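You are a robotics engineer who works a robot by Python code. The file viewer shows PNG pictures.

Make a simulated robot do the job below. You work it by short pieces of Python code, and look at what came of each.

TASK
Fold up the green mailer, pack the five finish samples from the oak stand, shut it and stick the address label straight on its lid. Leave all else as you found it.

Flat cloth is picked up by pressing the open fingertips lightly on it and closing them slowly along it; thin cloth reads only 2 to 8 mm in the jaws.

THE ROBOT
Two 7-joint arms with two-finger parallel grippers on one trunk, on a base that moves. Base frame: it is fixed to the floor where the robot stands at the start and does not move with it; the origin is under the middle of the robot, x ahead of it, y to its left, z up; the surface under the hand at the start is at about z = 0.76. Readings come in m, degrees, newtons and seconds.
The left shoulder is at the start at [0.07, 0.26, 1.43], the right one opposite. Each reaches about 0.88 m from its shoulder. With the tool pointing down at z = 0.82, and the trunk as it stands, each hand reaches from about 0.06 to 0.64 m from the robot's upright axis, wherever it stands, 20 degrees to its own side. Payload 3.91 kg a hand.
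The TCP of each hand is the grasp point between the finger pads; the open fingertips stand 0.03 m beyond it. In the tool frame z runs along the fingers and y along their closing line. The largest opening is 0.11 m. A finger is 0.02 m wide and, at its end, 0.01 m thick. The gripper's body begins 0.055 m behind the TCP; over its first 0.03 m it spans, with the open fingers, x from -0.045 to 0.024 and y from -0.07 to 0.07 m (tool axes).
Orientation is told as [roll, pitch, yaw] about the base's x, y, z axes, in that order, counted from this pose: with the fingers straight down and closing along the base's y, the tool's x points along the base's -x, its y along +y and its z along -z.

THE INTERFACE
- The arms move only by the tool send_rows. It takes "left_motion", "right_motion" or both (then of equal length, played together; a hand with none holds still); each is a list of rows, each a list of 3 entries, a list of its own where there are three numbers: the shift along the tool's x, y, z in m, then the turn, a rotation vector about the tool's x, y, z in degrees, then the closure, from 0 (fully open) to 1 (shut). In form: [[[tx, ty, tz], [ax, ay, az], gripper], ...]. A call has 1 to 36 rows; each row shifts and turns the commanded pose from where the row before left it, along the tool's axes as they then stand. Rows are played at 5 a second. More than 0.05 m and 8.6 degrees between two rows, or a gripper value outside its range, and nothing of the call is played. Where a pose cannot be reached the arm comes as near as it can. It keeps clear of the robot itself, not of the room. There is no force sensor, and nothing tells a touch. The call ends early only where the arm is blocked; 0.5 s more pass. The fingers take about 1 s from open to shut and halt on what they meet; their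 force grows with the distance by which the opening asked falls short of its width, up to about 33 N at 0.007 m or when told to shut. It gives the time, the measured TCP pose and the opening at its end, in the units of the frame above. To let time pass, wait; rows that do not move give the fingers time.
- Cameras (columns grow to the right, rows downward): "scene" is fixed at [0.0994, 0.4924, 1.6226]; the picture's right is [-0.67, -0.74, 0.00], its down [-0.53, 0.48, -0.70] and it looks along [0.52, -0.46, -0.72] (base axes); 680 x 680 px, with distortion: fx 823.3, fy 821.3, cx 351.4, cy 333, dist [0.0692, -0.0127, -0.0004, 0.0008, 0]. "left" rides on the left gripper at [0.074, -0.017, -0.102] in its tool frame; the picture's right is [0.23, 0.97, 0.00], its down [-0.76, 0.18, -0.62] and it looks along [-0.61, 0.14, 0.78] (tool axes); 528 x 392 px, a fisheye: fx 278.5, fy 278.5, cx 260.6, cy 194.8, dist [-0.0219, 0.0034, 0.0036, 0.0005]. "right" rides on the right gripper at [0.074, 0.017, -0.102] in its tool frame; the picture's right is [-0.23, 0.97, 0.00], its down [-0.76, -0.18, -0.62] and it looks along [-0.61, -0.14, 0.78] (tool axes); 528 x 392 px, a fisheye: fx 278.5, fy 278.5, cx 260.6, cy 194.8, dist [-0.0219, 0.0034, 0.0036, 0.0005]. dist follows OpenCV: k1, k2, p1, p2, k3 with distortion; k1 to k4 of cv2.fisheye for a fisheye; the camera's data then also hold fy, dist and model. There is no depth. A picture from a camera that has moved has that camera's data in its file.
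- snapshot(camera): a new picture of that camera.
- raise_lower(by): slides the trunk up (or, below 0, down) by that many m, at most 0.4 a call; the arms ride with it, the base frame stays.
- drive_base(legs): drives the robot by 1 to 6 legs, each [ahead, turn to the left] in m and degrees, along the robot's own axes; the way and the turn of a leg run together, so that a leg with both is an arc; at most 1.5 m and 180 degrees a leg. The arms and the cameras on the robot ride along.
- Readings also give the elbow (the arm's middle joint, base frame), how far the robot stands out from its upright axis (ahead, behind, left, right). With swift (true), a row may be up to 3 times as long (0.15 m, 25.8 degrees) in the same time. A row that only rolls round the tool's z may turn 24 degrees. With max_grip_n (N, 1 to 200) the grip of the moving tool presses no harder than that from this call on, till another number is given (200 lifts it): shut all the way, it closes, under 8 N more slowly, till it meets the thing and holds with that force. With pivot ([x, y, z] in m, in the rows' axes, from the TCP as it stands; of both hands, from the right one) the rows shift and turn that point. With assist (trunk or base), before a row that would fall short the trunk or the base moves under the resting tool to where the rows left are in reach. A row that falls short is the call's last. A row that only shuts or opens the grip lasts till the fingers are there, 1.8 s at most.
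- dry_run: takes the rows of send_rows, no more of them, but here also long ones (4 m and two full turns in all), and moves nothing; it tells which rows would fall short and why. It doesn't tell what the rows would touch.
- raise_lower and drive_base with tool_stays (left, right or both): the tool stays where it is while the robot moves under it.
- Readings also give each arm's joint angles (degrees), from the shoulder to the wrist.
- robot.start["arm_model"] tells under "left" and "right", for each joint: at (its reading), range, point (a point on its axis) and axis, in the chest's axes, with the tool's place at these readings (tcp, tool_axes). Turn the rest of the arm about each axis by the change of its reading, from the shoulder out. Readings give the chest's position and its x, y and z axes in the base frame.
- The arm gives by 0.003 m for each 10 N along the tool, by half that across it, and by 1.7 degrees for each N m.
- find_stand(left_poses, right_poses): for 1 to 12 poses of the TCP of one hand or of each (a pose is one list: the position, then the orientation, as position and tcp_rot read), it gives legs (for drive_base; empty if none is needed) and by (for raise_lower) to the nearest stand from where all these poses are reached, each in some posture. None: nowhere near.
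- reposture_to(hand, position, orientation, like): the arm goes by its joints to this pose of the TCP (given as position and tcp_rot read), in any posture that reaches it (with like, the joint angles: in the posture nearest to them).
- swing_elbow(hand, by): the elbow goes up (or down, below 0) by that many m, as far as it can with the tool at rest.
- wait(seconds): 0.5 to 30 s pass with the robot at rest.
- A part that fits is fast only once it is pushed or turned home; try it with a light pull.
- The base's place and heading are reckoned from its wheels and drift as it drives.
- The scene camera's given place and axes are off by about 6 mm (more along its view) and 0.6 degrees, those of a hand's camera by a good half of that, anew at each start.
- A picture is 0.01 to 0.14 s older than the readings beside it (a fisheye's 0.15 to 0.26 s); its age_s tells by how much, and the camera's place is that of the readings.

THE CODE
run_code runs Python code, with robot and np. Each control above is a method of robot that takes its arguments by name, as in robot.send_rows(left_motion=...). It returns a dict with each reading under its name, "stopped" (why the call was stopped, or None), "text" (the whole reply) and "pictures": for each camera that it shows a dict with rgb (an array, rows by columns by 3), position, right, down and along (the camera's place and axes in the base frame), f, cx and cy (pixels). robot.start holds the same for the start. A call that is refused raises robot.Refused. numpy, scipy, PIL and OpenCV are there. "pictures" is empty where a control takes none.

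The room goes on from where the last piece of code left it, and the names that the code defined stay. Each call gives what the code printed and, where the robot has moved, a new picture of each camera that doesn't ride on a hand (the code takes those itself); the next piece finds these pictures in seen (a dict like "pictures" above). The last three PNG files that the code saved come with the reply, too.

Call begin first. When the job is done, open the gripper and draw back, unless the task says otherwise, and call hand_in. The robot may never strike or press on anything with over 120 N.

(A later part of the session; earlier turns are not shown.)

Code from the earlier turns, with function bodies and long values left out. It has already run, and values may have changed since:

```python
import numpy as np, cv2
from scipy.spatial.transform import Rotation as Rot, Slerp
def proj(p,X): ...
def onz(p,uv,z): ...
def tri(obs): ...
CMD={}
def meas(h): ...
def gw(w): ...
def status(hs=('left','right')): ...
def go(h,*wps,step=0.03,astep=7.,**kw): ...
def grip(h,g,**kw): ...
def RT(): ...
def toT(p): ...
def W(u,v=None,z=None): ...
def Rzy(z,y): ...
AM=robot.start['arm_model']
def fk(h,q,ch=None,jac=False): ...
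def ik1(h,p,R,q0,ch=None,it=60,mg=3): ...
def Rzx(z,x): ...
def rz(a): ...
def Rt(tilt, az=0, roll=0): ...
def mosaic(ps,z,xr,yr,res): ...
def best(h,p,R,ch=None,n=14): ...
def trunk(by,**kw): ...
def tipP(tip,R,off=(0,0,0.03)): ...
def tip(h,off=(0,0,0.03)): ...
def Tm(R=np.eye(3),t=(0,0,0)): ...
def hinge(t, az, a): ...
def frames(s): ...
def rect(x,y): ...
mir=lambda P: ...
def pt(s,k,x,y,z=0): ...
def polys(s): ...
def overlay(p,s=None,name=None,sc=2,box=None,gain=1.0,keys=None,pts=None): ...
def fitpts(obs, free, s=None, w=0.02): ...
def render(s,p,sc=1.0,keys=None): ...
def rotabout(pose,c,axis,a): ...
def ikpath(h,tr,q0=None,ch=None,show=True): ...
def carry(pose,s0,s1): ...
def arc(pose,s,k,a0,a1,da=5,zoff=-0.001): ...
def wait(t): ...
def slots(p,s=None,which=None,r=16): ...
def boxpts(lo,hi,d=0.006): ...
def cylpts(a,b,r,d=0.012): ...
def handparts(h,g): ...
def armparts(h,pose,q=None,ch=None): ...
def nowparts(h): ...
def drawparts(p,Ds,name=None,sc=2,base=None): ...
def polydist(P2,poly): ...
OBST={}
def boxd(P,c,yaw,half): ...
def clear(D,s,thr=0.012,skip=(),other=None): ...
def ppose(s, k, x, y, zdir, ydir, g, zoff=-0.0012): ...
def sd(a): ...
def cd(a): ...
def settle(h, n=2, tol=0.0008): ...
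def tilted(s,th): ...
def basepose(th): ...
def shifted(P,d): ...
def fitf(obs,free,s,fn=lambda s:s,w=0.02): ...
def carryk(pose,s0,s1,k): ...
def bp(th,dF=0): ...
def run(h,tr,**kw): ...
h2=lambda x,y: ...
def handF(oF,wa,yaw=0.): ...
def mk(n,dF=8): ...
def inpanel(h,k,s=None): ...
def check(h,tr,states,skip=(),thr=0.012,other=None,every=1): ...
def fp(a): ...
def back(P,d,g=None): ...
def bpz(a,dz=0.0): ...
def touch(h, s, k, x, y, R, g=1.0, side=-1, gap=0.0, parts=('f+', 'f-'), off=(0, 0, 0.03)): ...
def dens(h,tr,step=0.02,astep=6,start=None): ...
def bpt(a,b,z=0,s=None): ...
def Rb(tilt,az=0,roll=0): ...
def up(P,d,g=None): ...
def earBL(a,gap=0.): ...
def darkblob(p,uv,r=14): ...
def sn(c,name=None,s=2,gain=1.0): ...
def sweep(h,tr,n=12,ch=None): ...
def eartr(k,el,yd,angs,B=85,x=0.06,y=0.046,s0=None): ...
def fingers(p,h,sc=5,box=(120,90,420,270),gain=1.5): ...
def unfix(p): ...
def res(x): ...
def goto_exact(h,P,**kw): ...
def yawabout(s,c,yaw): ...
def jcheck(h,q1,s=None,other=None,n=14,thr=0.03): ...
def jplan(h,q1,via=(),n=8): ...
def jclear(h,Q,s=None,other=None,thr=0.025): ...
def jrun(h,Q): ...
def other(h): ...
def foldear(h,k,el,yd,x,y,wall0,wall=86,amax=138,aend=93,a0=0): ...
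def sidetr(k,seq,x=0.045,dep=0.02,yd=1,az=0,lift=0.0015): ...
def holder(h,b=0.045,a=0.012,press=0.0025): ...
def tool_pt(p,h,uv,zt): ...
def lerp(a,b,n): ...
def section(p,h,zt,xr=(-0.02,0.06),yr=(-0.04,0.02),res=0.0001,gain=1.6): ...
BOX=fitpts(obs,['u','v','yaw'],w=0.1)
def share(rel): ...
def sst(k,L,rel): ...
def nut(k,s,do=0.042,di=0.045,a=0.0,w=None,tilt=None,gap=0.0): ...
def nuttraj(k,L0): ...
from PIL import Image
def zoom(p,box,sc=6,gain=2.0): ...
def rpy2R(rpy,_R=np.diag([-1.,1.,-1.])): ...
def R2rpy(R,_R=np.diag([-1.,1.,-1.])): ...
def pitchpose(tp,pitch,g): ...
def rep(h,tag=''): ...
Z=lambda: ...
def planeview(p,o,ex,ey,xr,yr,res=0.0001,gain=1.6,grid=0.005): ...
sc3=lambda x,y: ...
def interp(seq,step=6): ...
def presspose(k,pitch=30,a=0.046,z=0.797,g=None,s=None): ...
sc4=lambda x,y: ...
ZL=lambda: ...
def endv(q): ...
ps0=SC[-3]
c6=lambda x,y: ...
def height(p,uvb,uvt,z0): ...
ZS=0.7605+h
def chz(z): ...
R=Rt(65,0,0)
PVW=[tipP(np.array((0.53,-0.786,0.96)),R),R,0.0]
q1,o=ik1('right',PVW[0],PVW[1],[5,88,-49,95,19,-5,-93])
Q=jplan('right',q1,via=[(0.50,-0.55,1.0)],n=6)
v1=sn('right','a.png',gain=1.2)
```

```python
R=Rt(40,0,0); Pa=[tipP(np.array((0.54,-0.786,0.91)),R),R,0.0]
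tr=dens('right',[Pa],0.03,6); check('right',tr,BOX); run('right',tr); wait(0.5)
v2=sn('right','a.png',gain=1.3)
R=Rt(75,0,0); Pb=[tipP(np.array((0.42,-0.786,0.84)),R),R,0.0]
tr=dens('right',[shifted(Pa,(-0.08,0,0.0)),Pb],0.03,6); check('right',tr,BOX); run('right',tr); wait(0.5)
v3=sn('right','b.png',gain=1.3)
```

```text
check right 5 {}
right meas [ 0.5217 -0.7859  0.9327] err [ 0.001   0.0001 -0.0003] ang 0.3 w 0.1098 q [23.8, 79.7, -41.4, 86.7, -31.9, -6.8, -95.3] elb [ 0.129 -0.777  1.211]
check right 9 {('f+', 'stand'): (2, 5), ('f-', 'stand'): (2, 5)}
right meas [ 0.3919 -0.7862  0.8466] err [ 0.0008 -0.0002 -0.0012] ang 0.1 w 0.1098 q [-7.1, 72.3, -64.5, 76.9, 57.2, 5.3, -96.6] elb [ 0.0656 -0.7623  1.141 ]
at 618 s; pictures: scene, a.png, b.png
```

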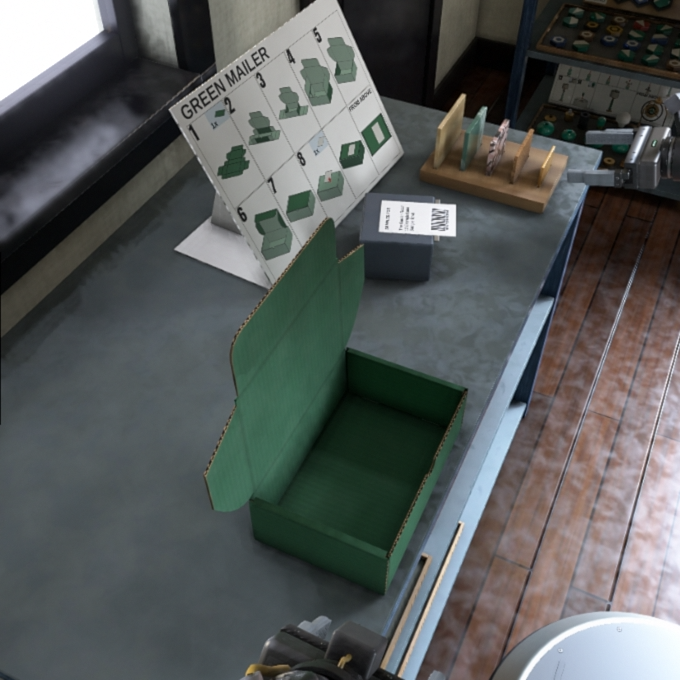

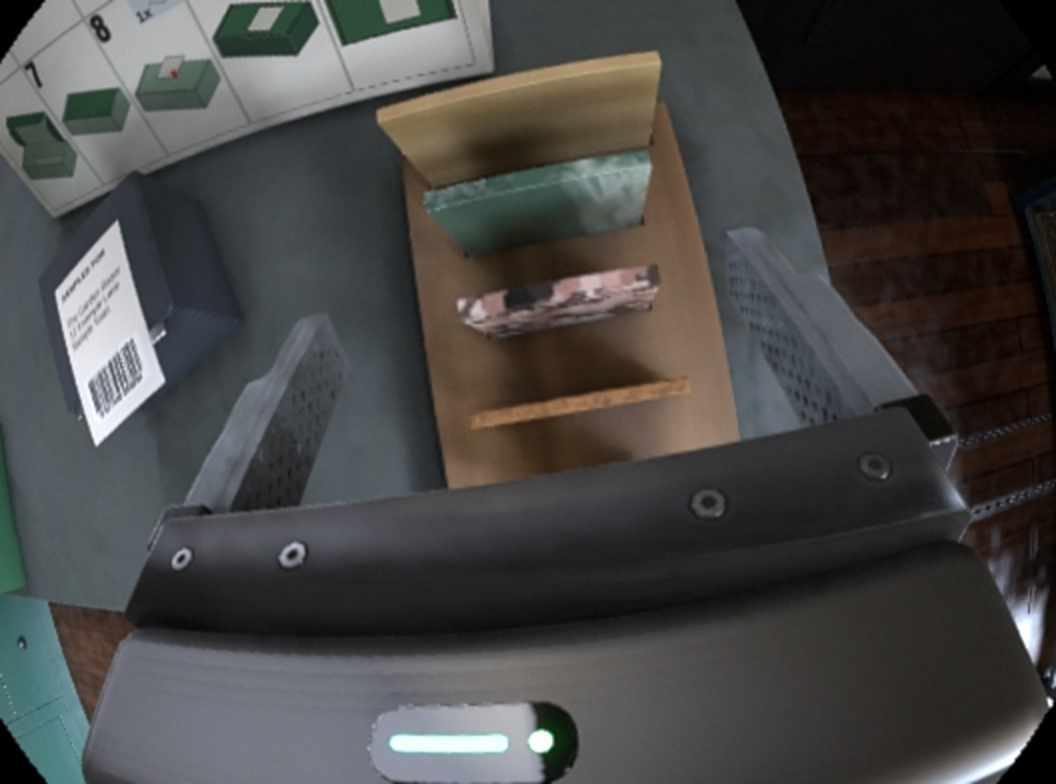

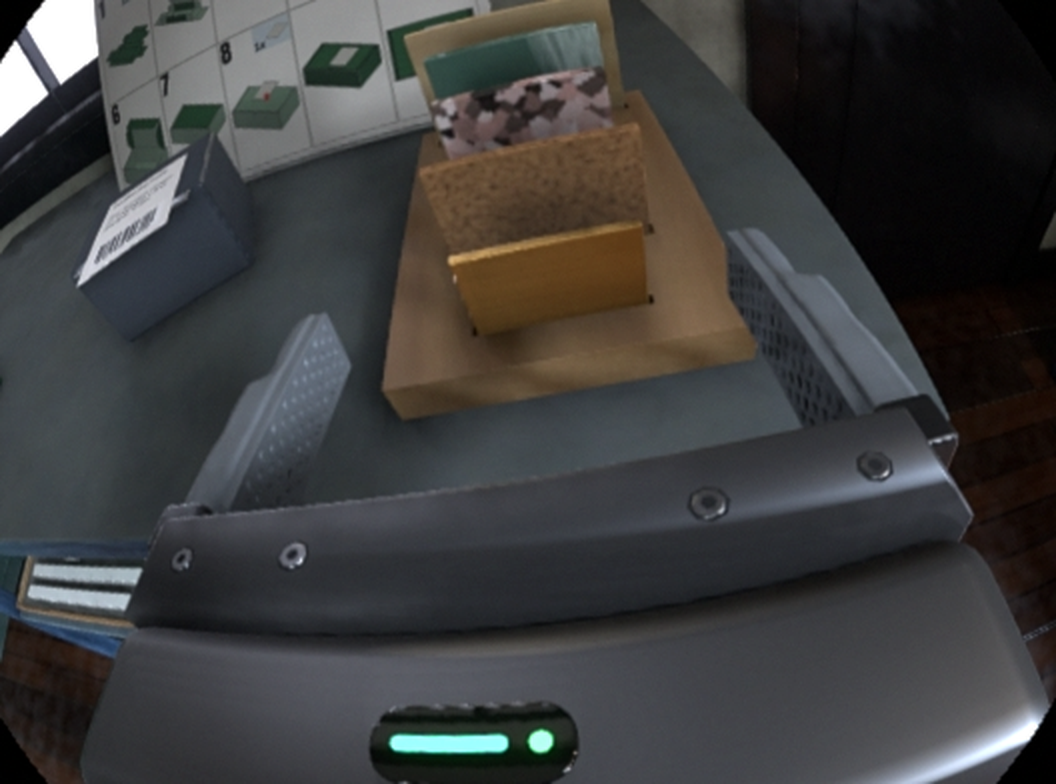

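```python
C={'wood':([(v2,377,111),(v1,447,254),(v3,405,33)],[(v2,657,52),(v1,664,212)]),
'green':([(v2,425,194),(v1,480,316),(v3,424,55)],[(v2,646,150),(v1,656,287),(v3,596,23)]),
'terr':([(v2,457,299),(v1,500,400),(v3,430,101)],[(v2,656,265),(v1,663,372),(v3,603,68)]),
'cork':([(v2,470,415),(v3,419,169)],[(v2,688,378),(v3,638,124)])}
for k,(a,b) in C.items():
    A,ra=tri([(p,h2(x,y)) for p,x,y in a]); B,rb=tri([(p,h2(x,y)) for p,x,y in b]); print(k,A.round(4),B.round(4),'w %.4f'%np.linalg.norm(A-B),'vc %.4f'%((A+B)[1]/2),np.abs(ra).max(),np.abs(rb).max())
for k,xy,z in (('wood',[(381,121),(661,63)],0.857),('green',[(427,210),(651,164)],0.8526),('terr',[(460,319),(660,284)],0.8455),('cork',[(472,429),(690,392)],0.831)): print(k,'near',onz(v2,[h2(*q) for q in xy],z).round(4).tolist())
print('brass bottom',onz(v3,[h2(478,334),h2(648,302)],ZS).round(4).tolist(), 'top',onz(v3,[h2(448,258),h2(640,222)],0.817).round(4).tolist())
print('stand front',onz(v3,[h2(404,419),h2(754,356)],0.7605).round(4).tolist(), onz(v3,[h2(384,389),h2(745,324)],ZS).round(4).tolist())
Image.fromarray(np.hstack([planeview(v3,[u,0,0],[0,-1,0],[0,0,1],(0.72,0.855),(0.755,0.87),0.00025,gain=1.5,grid=0.01) for u in (0.4725,0.515)])).save('a.png')
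```

```text
wood [ 0.6433 -0.7333  0.8623] [ 0.6419 -0.8514  0.8635] w 0.1182 vc -0.7923 0.6 0.6
green [ 0.6008 -0.7482  0.8571] [ 0.6019 -0.8376  0.8532] w 0.0895 vc -0.7929 0.7 0.6
terr [ 0.5579 -0.7523  0.8462] [ 0.5578 -0.8319  0.8441] w 0.0796 vc -0.7921 0.8 1.3
cork [ 0.5114 -0.7479  0.8359] [ 0.5114 -0.8373  0.8353] w 0.0895 vc -0.7926 0.4 0.3
wood near [[0.6409, -0.7331, 0.857], [0.6404, -0.8537, 0.857]]
green near [[0.5951, -0.7474, 0.8526], [0.5958, -0.8384, 0.8526]]
terr near [[0.5494, -0.7527, 0.8455], [0.5487, -0.8321, 0.8455]]
cork near [[0.5056, -0.7469, 0.831], [0.5057, -0.8381, 0.831]]
brass bottom [[0.4674, -0.7565, 0.7786], [0.4675, -0.827, 0.7786]] top [[0.4722, -0.7558, 0.817], [0.4709, -0.8271, 0.817]]
stand front [[0.4445, -0.7179, 0.7605], [0.445, -0.867, 0.7605]] [[0.4478, -0.7163, 0.7786], [0.4475, -0.862, 0.7786]]
at 618 s; pictures: a.png
```

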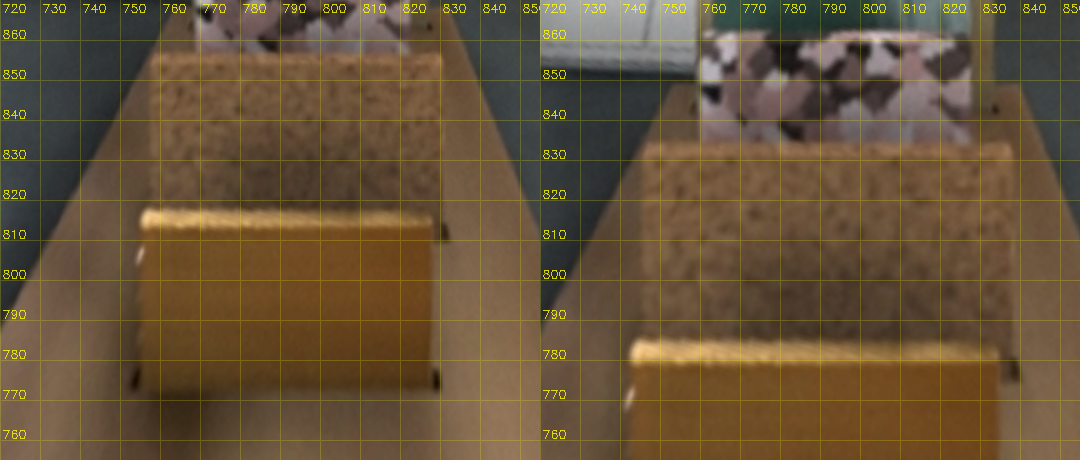

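```python
for k,xy,xf,z in (('wood',[(381,121),(661,63)],[(377,111),(657,52)],0.863),('green',[(427,210),(651,164)],[(425,194),(646,150)],0.855),('terr',[(460,319),(660,284)],[(457,299),(656,265)],0.845),('cork',[(472,429),(690,392)],[(470,415),(688,378)],0.8355)):
    N=onz(v2,[h2(*q) for q in xy],z); F=onz(v2,[h2(*q) for q in xf],z); print(k,'t',(F-N)[:,0].round(4),'uc',((F+N)/2)[:,0].round(4),'v',((F+N)/2)[:,1].round(4))
SAM={'wood':dict(u=0.6395,v=-0.7925,w=0.12,top=0.863,t=0.006,h=0.098),'green':dict(u=0.597,v=-0.7925,w=0.09,top=0.855,t=0.008,h=0.09),'terr':dict(u=0.5535,v=-0.7922,w=0.08,top=0.845,t=0.009,h=0.08),'cork':dict(u=0.509,v=-0.7925,w=0.09,top=0.8355,t=0.006,h=0.07),'brass':dict(u=0.466,v=-0.7917,w=0.07,top=0.820,t=0.003,h=0.055)}
for k,s in SAM.items(): OBST[k]=(np.array([s['u'],s['v'],s['top']-s['h']/2]),0,np.array([s['t']/2,s['w']/2,s['h']/2]))
OBST['stand']=(np.array([0.555,-0.791,0.771]),0,np.array([0.11,0.075,0.011]))
# card as a leaning slab: check its lower edge from the hand views
print(tri([(v2,h2(494,70)),(v1,h2(520,247))]), tri([(v2,h2(56,216)),(v1,h2(148,329))]))
print(tri([(v1,h2(54,63)),(ps0,np.array([169,110.]))]))
def sideg(ti,sg,tp,g=gw(0.022)):
    R=Rzy(np.array([0,-sd(ti),-cd(ti)]),[sg,0,0]); return [tipP(np.array(tp),R),R,g]
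for z in (1.28,1.22):
  for ti in (20,30,45,60):
    for sg in (1,-1):
        P=sideg(ti,sg,(0.6395,-0.76,0.835)); print(z,ti,sg,best('right',P[0],P[1],chz(z),n=14),'cam',toT(P[0]+P[1]@[0.074,0.017,-0.102]).round(3))
```

```text
wood t [0.0058 0.0059] uc [0.6399 0.6395] v [-0.7345 -0.8521]
green t [0.0072 0.0064] uc [0.5977 0.5979] v [-0.7481 -0.8377]
terr t [0.0082 0.0077] uc [0.5536 0.5526] v [-0.7526 -0.8321]
cork t [0.0058 0.0056] uc [0.5086 0.5086] v [-0.7481 -0.8375]
(array([ 0.671 , -0.7749,  0.8268]), [array([-6.8,  3.5]), array([ 5.5, -2.7])]) (array([ 0.7468, -0.3687,  0.7705]), [array([0.5, 0.2]), array([-0.4, -0.3])])
(array([ 0.9086, -0.3687,  1.0244]), [array([0. , 0.5]), array([-0.3, -0.7])])
1.28 20 1 m26 [ 55  30 -12  28 -33 -75 105] cam [ 0.656 -0.645  0.934]
1.28 20 -1 m33 [ 49  27  -4  36 -10 -82 -98] cam [ 0.622 -0.784  0.984]
1.28 30 1 m33 [ 52  31 -23  35 -32 -77 113] cam [ 0.656 -0.63   0.912]
1.28 30 -1 m34 [ 48  29 -17  41 -17 -81 -82] cam [ 0.622 -0.758  0.986]
1.28 45 1 m36 [ 52  31 -42  38 -28 -79 124] cam [ 0.656 -0.614  0.876]
1.28 45 -1 m34 [ 46  27 -35  41  17 -81 -99] cam [ 0.622 -0.719  0.981]
1.28 60 1 m29 [ 55  27 -62  31 -19 -80 129] cam [ 0.656 -0.609  0.837]
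1.28 60 -1 m25 [ 50  21 -53  27  29 -76 -97] cam [ 0.622 -0.683  0.965]
1.22 20 1 m27 [ 59  20  -1  29  54 -79  19] cam [ 0.656 -0.645  0.934]
1.22 20 -1 m22 [  49   26   -4   47   17  -93 -124] cam [ 0.622 -0.784  0.984]
1.22 30 1 m27 [ 79   7  96  36  57  18 -47] cam [ 0.656 -0.63   0.912]
1.22 30 -1 m29 [ 84   6 116  46  40  28 114] cam [ 0.622 -0.758  0.986]
1.22 45 1 m25 [ 52  33 -33  49 -36 -90 124] cam [ 0.656 -0.614  0.876]
1.22 45 -1 m29 [ 55  33 -36  44 -48 -86 -44] cam [ 0.622 -0.719  0.981]
1.22 60 1 m28 [ 50  26 -56  41  45 -87  65] cam [ 0.656 -0.609  0.837]
1.22 60 -1 m31 [ 62  30 -63  36 -53 -83 -25] cam [ 0.622 -0.683  0.965]
at 618 s; pictures: none, as the robot has not moved
```

```python
del OBST['card']
def M4(R,p): T=np.eye(4); T[:3,:3]=R; T[:3,3]=p; return T
def P2T(P): return M4(RT().T@P[1],toT(P[0]))
def T2P(T,g): return [W(T[:3,3]),RT()@T[:3,:3],g]
# plate frame: x = width (to -V in the stand), y = up, z = normal toward the robot (-U)
def plateT(k): s=SAM[k]; return M4(np.array([[0,0,-1],[-1,0,0],[0,1,0.]]),[s['u'],s['v'],s['top']-s['h']/2])
GW=sideg(58,-1,(0.6397,-0.7925+0.06-0.03,0.863-0.03))
Tpg=np.linalg.inv(plateT('wood'))@P2T(GW)
rgR=np.array(AM['right']['range']); rgL=np.array(AM['left']['range'])
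def marg(h,q): rg=np.array(AM[h]['range']); return np.minimum(q-rg[:,0],rg[:,1]-q).min()
for flip in (0,1):
    for yaw in (0,30,60,90,120):
        Rp=rz(yaw)@(np.diag([1,-1,-1.]) if flip else np.eye(3))
        Tp_=M4(Rp,[0.35,-0.12,0.90]); P=T2P(Tp_@Tpg,1)
        print(flip,yaw,'z',toT(P[1][:,2]).round(2),'x',toT(P[1][:,0]).round(2),best('right',P[0],P[1],chz(1.37),n=16))
P=GW; print(best('right',P[0],P[1],n=20))
```

```text
0 0 z [ 0.85 -0.53 -0.  ] x [ 0.53  0.85 -0.  ]    --   
0 30 z [ 1.   -0.03 -0.  ] x [ 0.03  1.   -0.  ] m13 [-21 -10 -65  74  69  27  96]
0 60 z [ 0.88  0.47 -0.  ] x [-0.47  0.88 -0.  ] m18 [ -1  17 -93  92  66   8 103]
0 90 z [ 0.53  0.85 -0.  ] x [-0.85  0.53 -0.  ] m33 [  24   31 -113   96   51   11  121]
0 120 z [ 0.03  1.   -0.  ] x [-1.    0.03 -0.  ] m21 [  45   30 -126   85   39   32  139]
1 0 z [0.85 0.53 0.  ] x [ 0.53 -0.85  0.  ] m42 [-11  19 -72  97  42  14 -84]
1 30 z [0.47 0.88 0.  ] x [ 0.88 -0.47  0.  ] m46 [ 10  35 -84  98  22  19 -67]
1 60 z [-0.03  1.    0.  ] x [1.   0.03 0.  ] m57 [ 29  34 -85  85  -8  40 -63]
1 90 z [-0.53  0.85  0.  ] x [0.85 0.53 0.  ] m39 [  50   16 -102   55  -37   71  -79]
1 120 z [-0.88  0.47  0.  ] x [0.47 0.88 0.  ]    --   
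m24 [ 64   3  97  26  30  43 138]
at 618 s; pictures: none, as the robot has not moved
```

```python
def vert(tp,xaz,g,lean=0):
    # fingers down (leaning by lean away from the camera side), camera toward azimuth xaz
    R=Rt(lean,xaz+180,180); return [tipP(np.array(tp,float),R),R,g]
for z in (1.37,1.42):
  for tp in ((0.35,-0.03,0.90),(0.36,-0.08,0.88),(0.497,-0.066,0.763)):
    for xaz in (180,150,90):
        P=vert(tp,xaz,0); q,o=ik1('left',P[0],P[1],[55,25,-100,88,-60,-25,150 if xaz>120 else 60],chz(z)); print(z,tp,xaz,o,q.round(),'m%.0f'%marg('left',q))
for v in (-0.03,-0.08):
  for yaw in (0,30):
    Tp_=M4(rz(yaw)@np.diag([1,-1,-1.]),[0.35,v,0.89]); P=T2P(Tp_@Tpg,1); print(v,yaw,best('right',P[0],P[1],chz(1.37),n=16))
```

```text
1.37 (0.35, -0.03, 0.9) 180 False [ 59.  25. -91. 112. -81. -29. 169.] m3
1.37 (0.35, -0.03, 0.9) 150 True [  70.   16. -105.  119.  -81.  -27.  164.] m3
1.37 (0.35, -0.03, 0.9) 90 True [  70.   16. -106.  119.  -80.  -27.  104.] m4
1.37 (0.36, -0.08, 0.88) 180 False [ 57.  16. -91. 102. -81. -30. 169.] m3
1.37 (0.36, -0.08, 0.88) 150 True [  67.    9. -104.  109.  -81.  -27.  161.] m3
1.37 (0.36, -0.08, 0.88) 90 True [  67.    9. -104.  109.  -81.  -27.  101.] m3
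1.37 (0.497, -0.066, 0.763) 180 True [  59.    6. -101.   61.  -62.  -20.  143.] m22
1.37 (0.497, -0.066, 0.763) 150 True [  62.    5. -108.   62.  -59.  -16.  117.] m25
1.37 (0.497, -0.066, 0.763) 90 True [  59.    6. -101.   61.  -62.  -20.   53.] m22
1.42 (0.35, -0.03, 0.9) 180 False [ 53.  22. -91. 106. -81. -36. 169.] m3
1.42 (0.35, -0.03, 0.9) 150 True [  63.   17. -105.  111.  -77.  -32.  154.] m7
1.42 (0.35, -0.03, 0.9) 90 True [  60.   18. -101.  110.  -81.  -33.   93.] m3
1.42 (0.36, -0.08, 0.88) 180 False [ 52.  13. -91.  96. -81. -37. 169.] m3
1.42 (0.36, -0.08, 0.88) 150 True [  61.   10. -105.  101.  -76.  -31.  151.] m8
1.42 (0.36, -0.08, 0.88) 90 True [  58.   11. -100.  100.  -80.  -34.   90.] m4
1.42 (0.497, -0.066, 0.763) 180 True [  54.    2. -104.   47.  -55.  -17.  135.] m25
1.42 (0.497, -0.066, 0.763) 150 True [  57.    1. -111.   48.  -53.  -12.  110.] m24
1.42 (0.497, -0.066, 0.763) 90 True [  54.    2. -104.   47.  -55.  -17.   45.] m25
-0.03 0 m29 [-11   6 -71  85  40  16 -88]
-0.03 30 m45 [ 16  22 -94  90  31  12 -66]
-0.08 0 m36 [-11  13 -72  91  41  16 -86]
-0.08 30 m50 [ 13  29 -88  94  26  17 -67]
at 618 s; pictures: none, as the robot has not moved
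```

```python
def rx(a): return Rot.from_euler('x',a,degrees=True).as_matrix()
def ry(a): return Rot.from_euler('y',a,degrees=True).as_matrix()
def hoT(phi,pos,yaw=0): return M4(rz(yaw)@rx(-phi)@np.diag([1,-1,-1.]),pos)
def leftgrip(Tp_,dz=0.0,g=0.0,x=0.0):
    # plate z axis points down here; the fingertips end at the plate's far face (+dz)
    z=Tp_[:3,2]; R=Rzx(z,-Tp_[:3,0]); return [tipP((Tp_@[x,0,0.003+dz,1])[:3],R),R,g]
for phi in (35,50):
  for pos in ((0.35,-0.12,0.92),(0.36,-0.16,0.95)):
    Tp_=hoT(phi,pos); Pr=T2P(Tp_@Tpg,1); Pl=leftgrip(Tp_)
    qr,o1=ik1('right',Pr[0],Pr[1],[-11,13,-72,91,41,16,-86],chz(1.37)); ql,o2=ik1('left',Pl[0],Pl[1],[54,38,-96,93,-41,-12,134],chz(1.37))
    print(phi,pos,o1,qr.round(),int(marg('right',qr)),o2,ql.round(),int(marg('left',ql)))
    print('   ',clear(armparts('left',Pl,ql,chz(1.37)),BOX,0.02,other=armparts('right',Pr,qr,chz(1.37))))
```

```text
35 (0.35, -0.12, 0.92) True [ -12.   17.  -75.  116.   50.  -16. -131.] 28 True [ 55.  32. -93. 120. -46. -28. 156.] 16
    []
35 (0.36, -0.16, 0.95) True [ -12.   23.  -73.  125.   50.  -20. -132.] 19 True [ 60.  26. -91. 120. -51. -28. 165.] 7
    []
50 (0.35, -0.12, 0.92) True [ -14.   11.  -75.  118.   58.  -23. -154.] 17 True [ 46.  40. -90. 117. -28. -15. 137.] 27
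    []
50 (0.36, -0.16, 0.95) True [ -15.   15.  -72.  128.   58.  -27. -158.] 13 True [ 50.  35. -89. 118. -32. -19. 144.] 26
    []
at 618 s; pictures: none, as the robot has not moved
```

```python
for nm,ob in (('lab FR',[(v2,119,220),(v1,214,326),(v3,187,154)]),('lab FL',[(v2,53,283),(v1,143,375)]),('lab NL',[(v2,96,445),(v1,154,505),(v3,81,278)]),('lab NR',[(v2,165,378),(v3,169,223)]),('disp FR top',[(v2,139,172),(v1,234,290),(v3,213,135)]),('disp NR top',[(v2,172,305),(v3,201,179)]),('disp NR bot',[(v2,243,320),(v3,250,262)])):
    X,r=tri([(p,h2(x,y)) for p,x,y in ob]); print(nm,X.round(4),np.abs(r).max())
print(onz(v3,[h2(131,339),h2(250,262)],0.7605).round(4))
OBST['disp']=(np.array([0.575,-0.518,0.811]),20.7,np.array([0.08,0.06,0.054]))
GW=sideg(55,-1,(0.6397,-0.7925+0.06-0.03,0.863-0.03),g=gw(0.024)); Tpg=np.linalg.inv(plateT('wood'))@P2T(GW)
pre=back(GW,0.07)
q1,o=ik1('right',pre[0],pre[1],[46,27,-35,41,17,-81,-99]); print(o,q1.round())
print(clear(armparts('right',GW,ik1('right',GW[0],GW[1],q1)[0]),BOX,0.02))
```

```text
lab FR [ 0.6616 -0.544   0.8357] 0.3
lab FL [ 0.65   -0.4493  0.8217] 1.0
lab NL [ 0.5293 -0.5194  0.8408] 1.6
lab NR [ 0.5571 -0.5824  0.8339] 0.9
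disp FR top [ 0.6938 -0.5527  0.8305] 1.3
disp NR top [ 0.5943 -0.5931  0.8362] 0.1
disp NR bot [ 0.5957 -0.5883  0.763 ] 0.4
[[ 0.5591 -0.4786  0.7605]
 [ 0.5999 -0.5845  0.7605]]
True [ 48.  28. -56.  51.  26. -95. -96.]
[('f+', 'wood', 9), ('f+', 'green', 12), ('f-', 'wood', 10)]
at 618 s; pictures: none, as the robot has not moved
```

```python
OBST['disp']=(np.array([0.626,-0.516,0.798]),20.7,np.array([0.055,0.06,0.038]))
OBST['label']=(np.array([0.596,-0.527,0.836]),20.7,np.array([0.058,0.04,0.002]))
run('right',dens('right',[shifted([CMD['right'][0],CMD['right'][1],gw(0.024)],(0,0.02,0.11))],0.03))
q1,o=ik1('right',pre[0],pre[1],[46,40,-50,55,10,-80,-90]); print(o,q1.round())
Q=jplan('right',q1,via=[(0.55,-0.70,0.98)],n=6); jclear('right',Q)
for q in Q: P,R_,_=fk('right',q); print(q.round(),toT(P).round(3),toT(R_[:,2]).round(2))
```

```text
right meas [ 0.3937 -0.7652  0.9575] err [ 0.0027  0.0008 -0.0003] ang 0.4 w 0.0243 q [-11.1, 90.4, -65.0, 101.5, 61.2, -4.9, -100.0] elb [ 0.0805 -0.7871  1.2545]
True [ 48.  29. -54.  53.  14. -96. -86.]
jclear {}
[ -2.  84. -63. 105.  59. -16. -98.] [ 0.441 -0.746  0.966] [ 0.98 -0.13 -0.18]
[  6.  76. -61. 108.  56. -31. -95.] [ 0.488 -0.726  0.972] [ 0.94 -0.3  -0.16]
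[ 17.  67. -58. 109.  51. -53. -93.] [ 0.535 -0.706  0.978] [ 0.83 -0.49 -0.26]
[ 30.  55. -55. 100.  41. -81. -90.] [ 0.573 -0.695  0.957] [ 0.56 -0.68 -0.48]
[ 42.  40. -54.  76.  27. -99. -88.] [ 0.606 -0.688  0.924] [ 0.15 -0.79 -0.59]
[ 48.  29. -54.  53.  14. -96. -86.] [ 0.64  -0.681  0.89 ] [-0.   -0.82 -0.57]
at 619 s; pictures: scene
```

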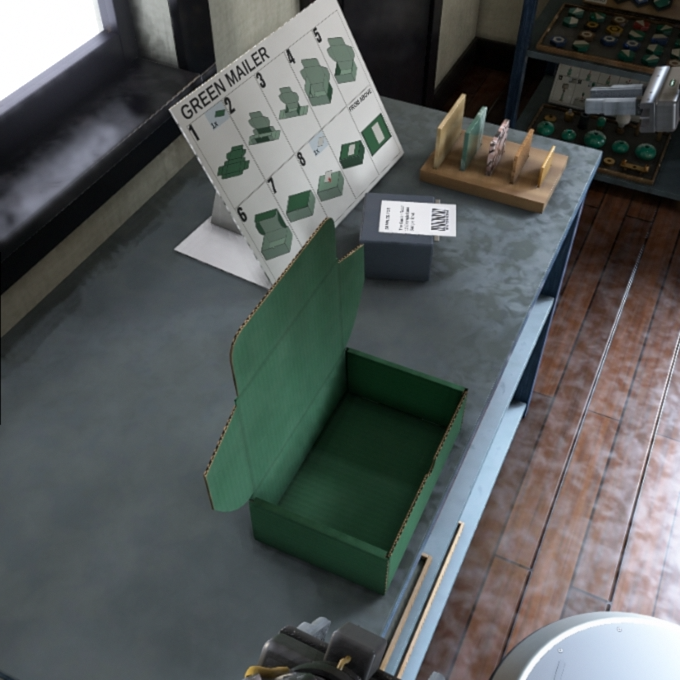

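```python
jrun('right',Q); go('right',pre,step=0.01); wait(0.5)
def drawbox(im,p,T,half,sc=2,col=(0,255,255)):
    import itertools
    C=np.array([(T@np.r_[np.array(s)*half,1])[:3] for s in itertools.product((-1,1),repeat=3)])
    for i in range(8):
        for j in range(i):
            if bin(i^j).count('1')==1:
                uv=(proj(p,np.linspace(C[i],C[j],8))+0.5)*sc-0.5; cv2.polylines(im,[np.round(uv*8).astype(np.int32)],False,col,1,cv2.LINE_AA,3)
def showplates(p,name,Ts=None,sc=2,gain=1.4,box=None):
    im=np.clip(cv2.resize(p['rgb'],None,fx=sc,fy=sc,interpolation=cv2.INTER_CUBIC)*float(gain),0,255).astype(np.uint8)
    for k,T in (Ts or {k:plateT(k) for k in SAM if k in OBST}).items(): s=SAM[k]; drawbox(im,p,T,np.array([s['w'],s['h'],s['t']])/2,sc)
    if box: im=im[box[1]*sc:box[3]*sc,box[0]*sc:box[2]*sc]
    Image.fromarray(im).save(name)
p=sn('right'); showplates(p,'a.png',sc=3,box=(100,0,420,300))
```

```text
right meas [ 0.6394 -0.6822  0.8895] err [-0.0003 -0.0011 -0.0006] ang 0.2 w 0.0243 q [48.0, 28.7, -53.6, 52.7, 15.1, -95.4, -86.4] elb [ 0.3409 -0.5666  1.0648]
right meas [ 0.6396 -0.6835  0.8906] err [-0.0001 -0.003   0.0002] ang 0.3 w 0.0243 q [47.9, 28.9, -53.5, 53.0, 15.2, -95.5, -86.4] elb [ 0.3416 -0.5698  1.0659]
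at 628 s; pictures: scene, a.png
```

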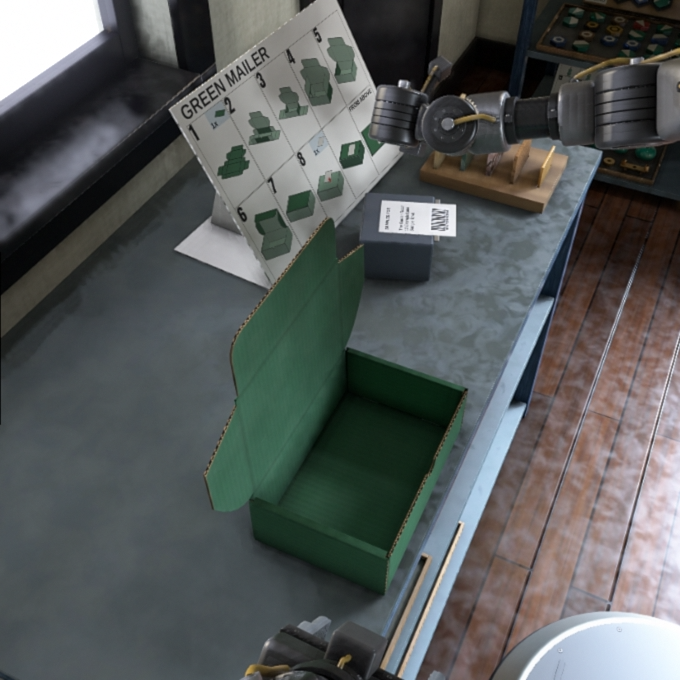

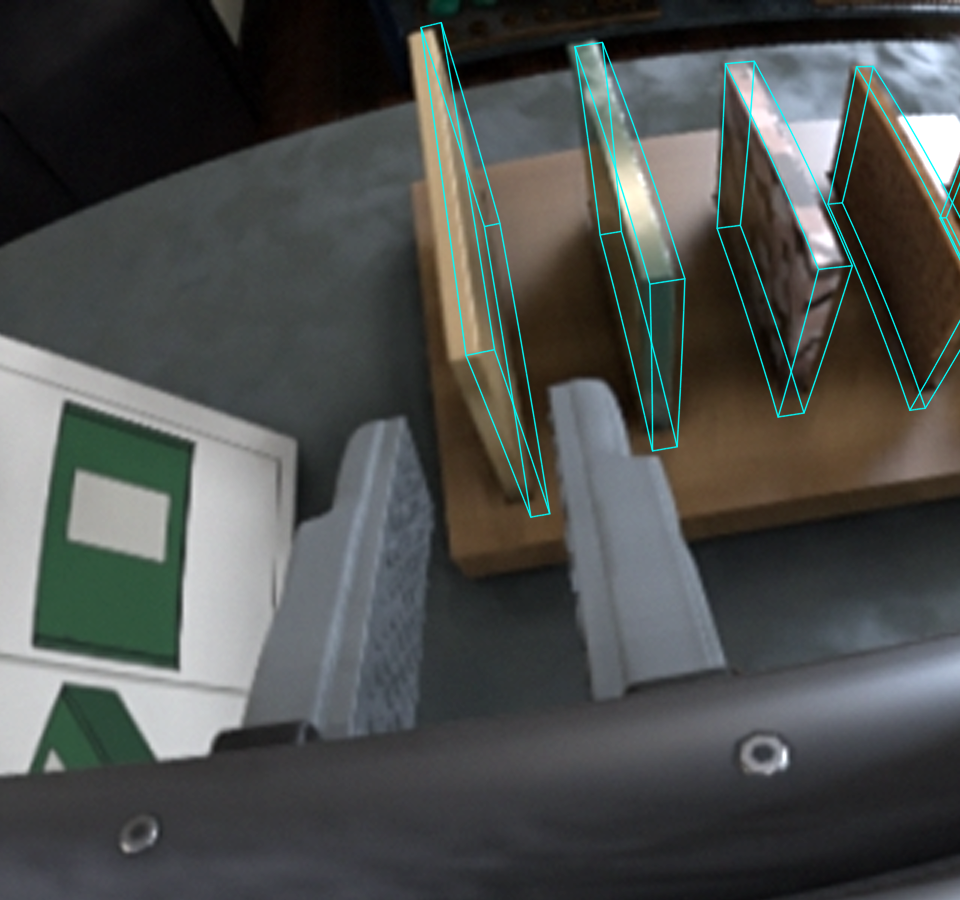

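```python
pcard=p
SAM['wood'].update(u=0.643,top=0.861,h=0.096); OBST.pop('wood')
GW=sideg(55,-1,(0.643,-0.7925+0.06-0.03,0.861-0.03),g=gw(0.024)); Tpg=np.linalg.inv(plateT('wood'))@P2T(GW)
run('right',dens('right',[back(GW,0.06),GW],0.012)); settle('right'); rep('right')
p=sn('right'); showplates(p,'a.png',{'wood':plateT('wood')},sc=3,box=(100,0,420,300))
grip('right',gw(0.012),quiet=True); grip('right',1.0,quiet=True,max_grip_n=200); wait(0.5); rep('right')
Tpg=np.linalg.inv(plateT('wood'))@P2T([meas('right')[0],meas('right')[1],1])
run('right',dens('right',[up(CMD['right'],0.03)],0.005)); wait(0.5); rep('right')
p=sn('right'); held=lambda h='right':P2T([*meas(h),1])@np.linalg.inv(Tpg)
showplates(p,'b.png',{'wood':held()},sc=3,box=(100,0,420,300))
```

```text
right meas [ 0.6441 -0.7377  0.848 ] err [ 0.0011  0.0002 -0.0002] ang 0.2 w 0.0243 q [49.9, 25.1, -50.2, 32.1, 10.8, -78.3, -84.3] elb [ 0.3559 -0.5495  1.0712]
right left over [0.1 0.1 0.9]
 [ 0.6432 -0.7624  0.8318] [ 0.7 -0.3  1.1] ang 0.2 0.0243
 [ 0.6435 -0.7622  0.8315] [ 1.  -0.1  0.8] ang 0.2 0.0064
right meas [ 0.6425 -0.7371  0.8791] err [0.     0.0004 0.0011] ang 0.4 w 0.0064 q [48.8, 29.3, -49.5, 43.3, 11.2, -85.7, -86.4] elb [ 0.3441 -0.5737  1.072 ]
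 [ 0.6426 -0.7616  0.8617] [0.1 0.4 1. ] ang 0.4 0.0064
at 634 s; pictures: scene, a.png, b.png
```

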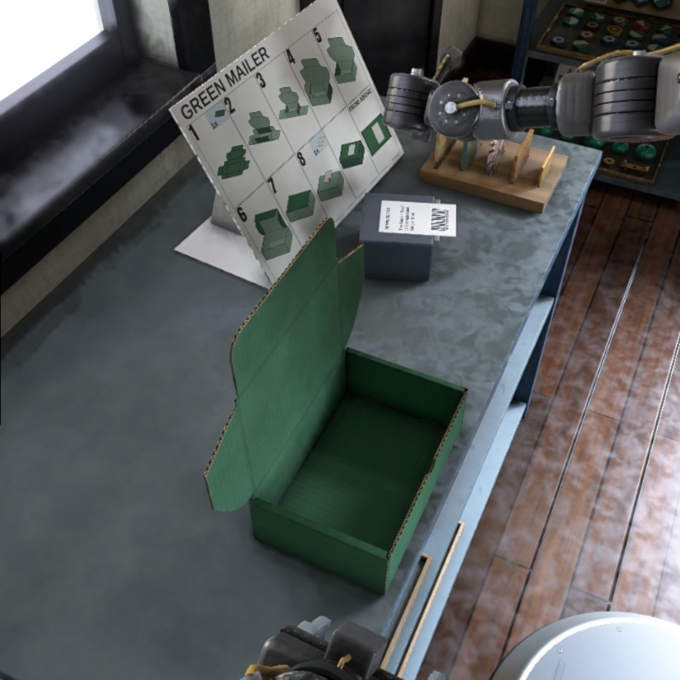

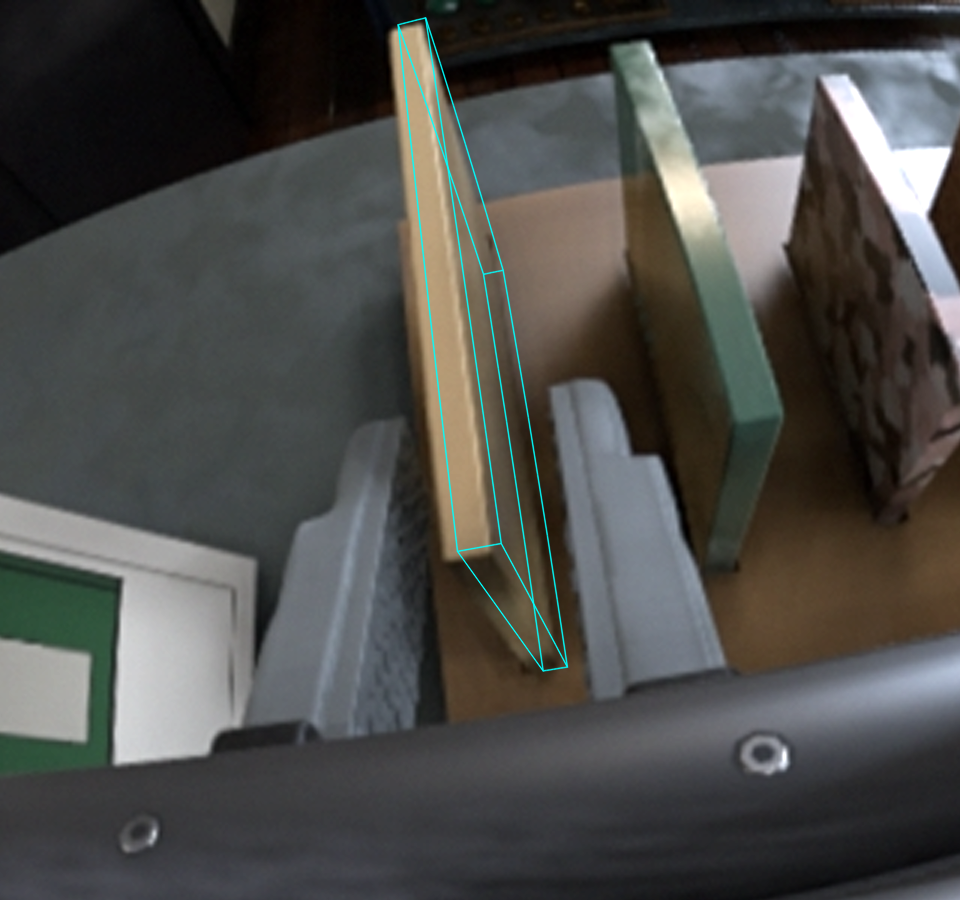

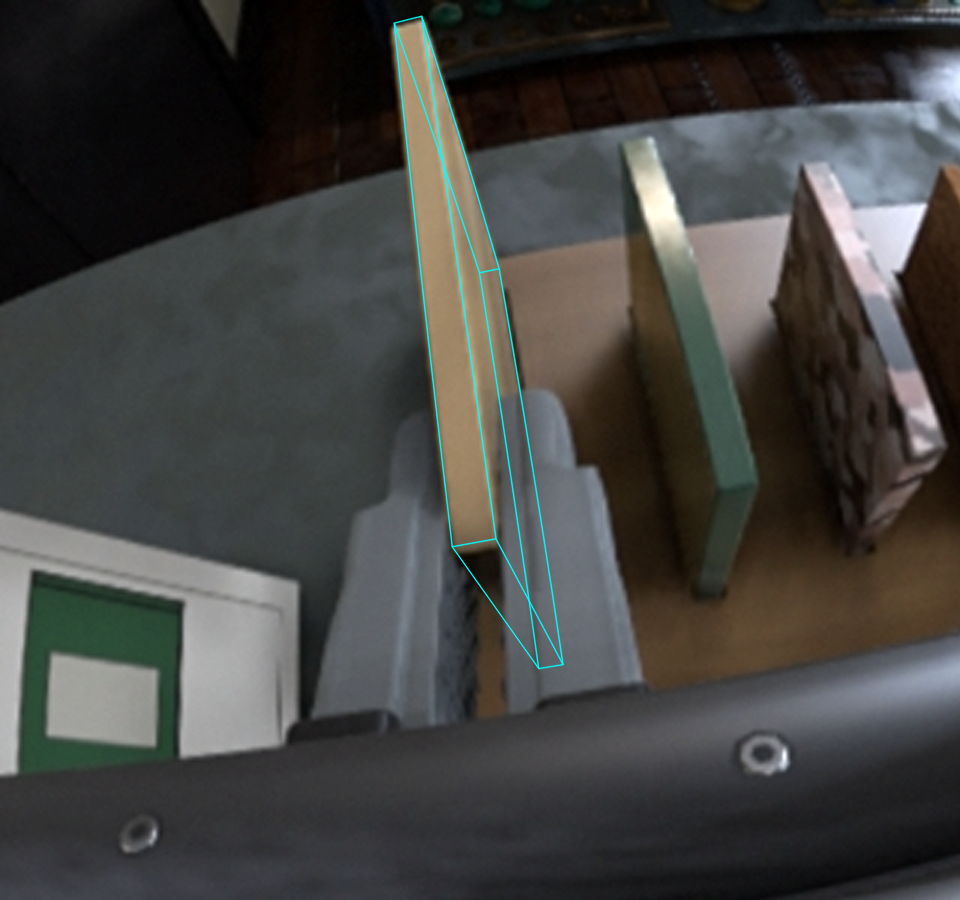

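```python
HELD={}
if '_armparts' not in globals(): _armparts=armparts
def armparts(h,pose,q=None,ch=None):
    D=_armparts(h,pose,q,ch)
    if h in HELD: D['load']=toT(HELD[h]@pose[1].T+pose[0])
    return D
def setheld(h,k,Tpg):
    s=SAM[k]; hf=np.array([s['w'],s['h'],s['t']])/2; Pp=boxpts(-hf,hf,0.006); Ti=np.linalg.inv(Tpg); HELD[h]=Pp@Ti[:3,:3].T+Ti[:3,3]
setheld('right','wood',Tpg)
run('right',dens('right',[up(CMD['right'],0.03)],0.015))
trunk(0.09)
THO=hoT(40,(0.35,-0.10,0.92)); Pr=T2P(THO@Tpg,1)
q1,o=ik1('right',Pr[0],Pr[1],[-12,17,-75,116,50,-16,-131]); print(o,q1.round())
Q=jplan('right',q1,via=[(0.50,-0.58,1.03),(0.38,-0.35,1.0)],n=8); jclear('right',Q,other=other('right'))
for q in Q: P,R_,_=fk('right',q); print(q.round(),toT(P).round(3),toT(R_[:,2]).round(2))
```

```text
right meas [ 0.6415 -0.7366  0.9093] err [-0.001   0.0009  0.0013] ang 0.4 w 0.0064 q [48.9, 32.3, -48.8, 50.6, 10.7, -90.8, -87.7] elb [ 0.3396 -0.5926  1.0794]
chest [ 0.0088 -0.1474  1.3711]
True [ -12.   14.  -75.  116.   51.  -22. -138.]
jclear {}
[  43.   36.  -51.   74.   21. -112.  -95.] [ 0.584 -0.673  1.012] [-0.07 -0.77 -0.63]
[  32.   46.  -51.  106.   33. -112. -101.] [ 0.525 -0.608  1.024] [ 0.23 -0.64 -0.73]
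[  18.   52.  -53.  128.   43.  -93. -107.] [ 0.476 -0.534  1.024] [ 0.58 -0.34 -0.74]
[   6.   51.  -57.  137.   49.  -69. -114.] [ 0.434 -0.454  1.014] [ 0.77 -0.02 -0.64]
[  -2.   44.  -62.  138.   52.  -49. -120.] [ 0.392 -0.373  1.003] [ 0.83  0.2  -0.51]
[  -7.   34.  -67.  133.   52.  -35. -126.] [ 0.358 -0.292  0.985] [ 0.85  0.32 -0.41]
[ -10.   24.  -71.  126.   51.  -26. -132.] [ 0.326 -0.209  0.964] [ 0.84  0.39 -0.36]
[ -12.   14.  -75.  116.   51.  -22. -138.] [ 0.295 -0.127  0.943] [ 0.82  0.44 -0.37]
at 637 s; pictures: scene
```

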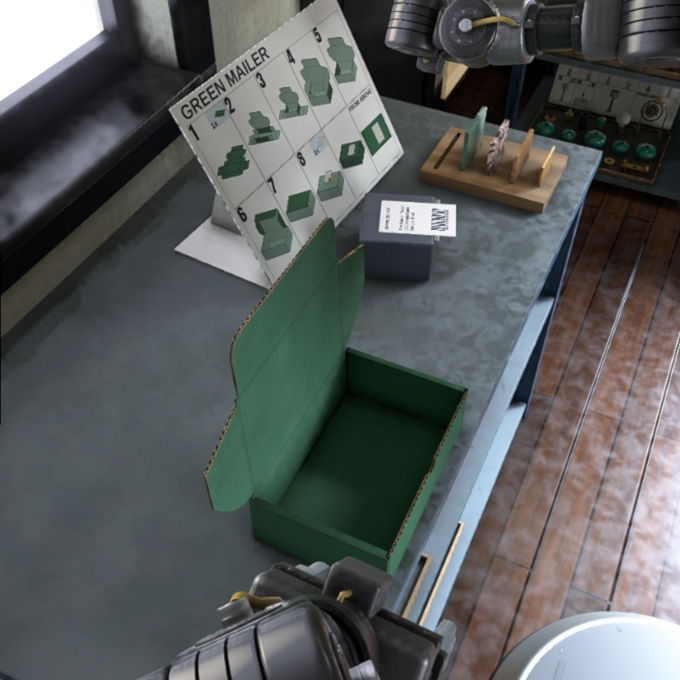

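```python
Q=jplan('right',q1,via=[(0.57,-0.64,0.985),(0.43,-0.38,0.955)],n=8); w=jclear('right',Q,other=other('right'))
for q in Q: P,R_,_=fk('right',q); print(q.round(),toT(P).round(3),toT(R_[:,2]).round(2))
if not w:
    jrun('right',Q); go('right',Pr,step=0.01); rep('right')
```

```text
jclear {('load', 'label'): (24, 3)}
[  42.   35.  -51.   70.   20. -105.  -95.] [ 0.597 -0.677  0.99 ] [-0.01 -0.79 -0.62]
[  32.   41.  -53.   96.   30. -103. -101.] [ 0.553 -0.609  0.981] [ 0.25 -0.66 -0.71]
[  20.   46.  -55.  115.   39.  -87. -107.] [ 0.51  -0.529  0.972] [ 0.58 -0.38 -0.72]
[   9.   45.  -58.  124.   45.  -66. -114.] [ 0.467 -0.448  0.963] [ 0.76 -0.09 -0.65]
[   1.   40.  -62.  127.   48.  -49. -120.] [ 0.424 -0.368  0.954] [ 0.83  0.13 -0.54]
[  -4.   32.  -66.  126.   50.  -36. -126.] [ 0.381 -0.288  0.951] [ 0.85  0.28 -0.45]
[  -8.   23.  -71.  122.   51.  -27. -132.] [ 0.338 -0.207  0.947] [ 0.84  0.37 -0.39]
[ -12.   14.  -75.  116.   51.  -22. -138.] [ 0.295 -0.127  0.943] [ 0.82  0.44 -0.37]
at 637 s; pictures: none, as the robot has not moved
```

```python
Q=jplan('right',q1,via=[(0.56,-0.64,1.005),(0.42,-0.40,0.98)],n=8); w=jclear('right',Q,other=other('right'),thr=0.035)
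if not w:
    jrun('right',Q); go('right',Pr,step=0.01); rep('right')
```

```text
jclear {}
right meas [ 0.2951 -0.127   0.9417] err [ 0.0007 -0.0008 -0.001 ] ang 0.3 w 0.0064 q [-12.1, 13.5, -74.8, 116.3, 50.5, -22.5, -138.6] elb [ 0.0038 -0.4651  1.0044]
right meas [ 0.2951 -0.1268  0.942 ] err [-0.      0.0004 -0.0013] ang 0.3 w 0.0064 q [-12.0, 13.8, -74.7, 116.5, 50.4, -22.6, -138.4] elb [ 0.0036 -0.4658  1.0015]
 [ 0.3196 -0.1135  0.9309] [-0.   0.4 -1.3] ang 0.3 0.0064
at 648 s; pictures: scene
```

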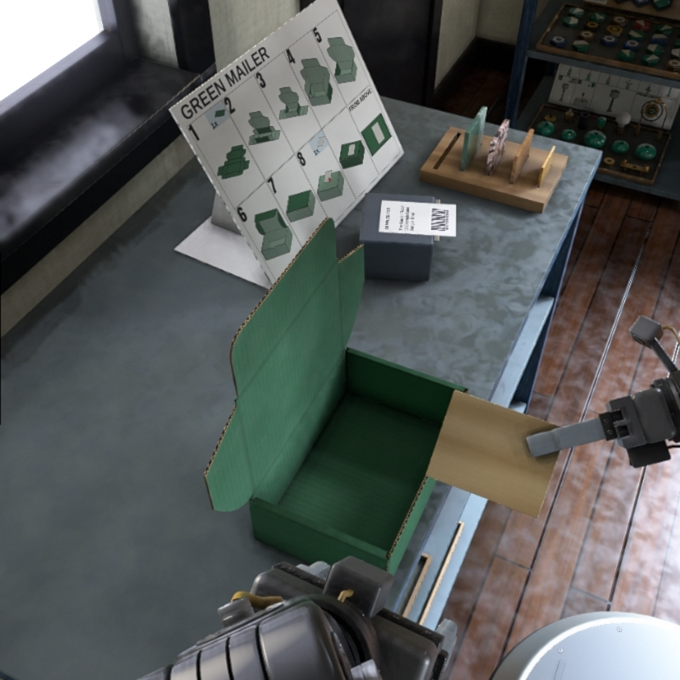

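```python
THO=hoT(40,(0.455,-0.10,0.915)); Pr=T2P(THO@Tpg,1)
tr=dens('right',[Pr],0.02); check('right',tr,BOX,thr=0.02); run('right',tr)
Tw=held(); Pl=leftgrip(Tw,g=0.0,x=0.003); pre=back(Pl,0.05)
q1,o=ik1('left',pre[0],pre[1],[55,32,-93,110,-46,-28,150]); print(o,q1.round())
grip('left',0.0,quiet=True)
Q=jplan('left',q1,via=[(0.40,0.08,1.03)],n=4); w=jclear('left',Q,other=other('left'))
if not w:
    jrun('left',Q); go('left',pre,step=0.01); wait(0.5)
    pl=sn('left'); showplates(pl,'a.png',{'wood':held()})
    Tw=held(); Image.fromarray(planeview(pl,(Tw@[0,0,-0.0035,1])[:3],Tw[:3,0],-Tw[:3,1],(-0.075,0.075),(-0.06,0.06),0.0002,gain=1.2,grid=0.01)).save('b.png')
```

```text
check right 6 {}
right meas [ 0.4022 -0.1284  0.9382] err [ 0.0021 -0.0012 -0.0001] ang 0.3 w 0.0064 q [0.7, 13.2, -68.1, 109.6, 40.1, -31.2, -125.2] elb [ 0.0921 -0.4632  0.9935]
True [ 61.  39. -87. 106. -45.  -5. 145.]
jclear {}
left meas [ 0.461  -0.0499  0.9732] err [-0.0009  0.0002  0.0003] ang 0.2 w 0.1094 q [59.6, 39.4, -84.1, 106.0, -46.9, -4.9, 144.4] elb [0.355  0.3308 1.215 ]
left meas [ 0.46   -0.0525  0.9745] err [ 0.0003 -0.0012  0.0009] ang 0.2 w 0.1094 q [59.6, 39.3, -84.0, 106.7, -47.0, -5.4, 145.0] elb [0.3518 0.3248 1.2132]
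at 657 s; pictures: scene, a.png, b.png
```

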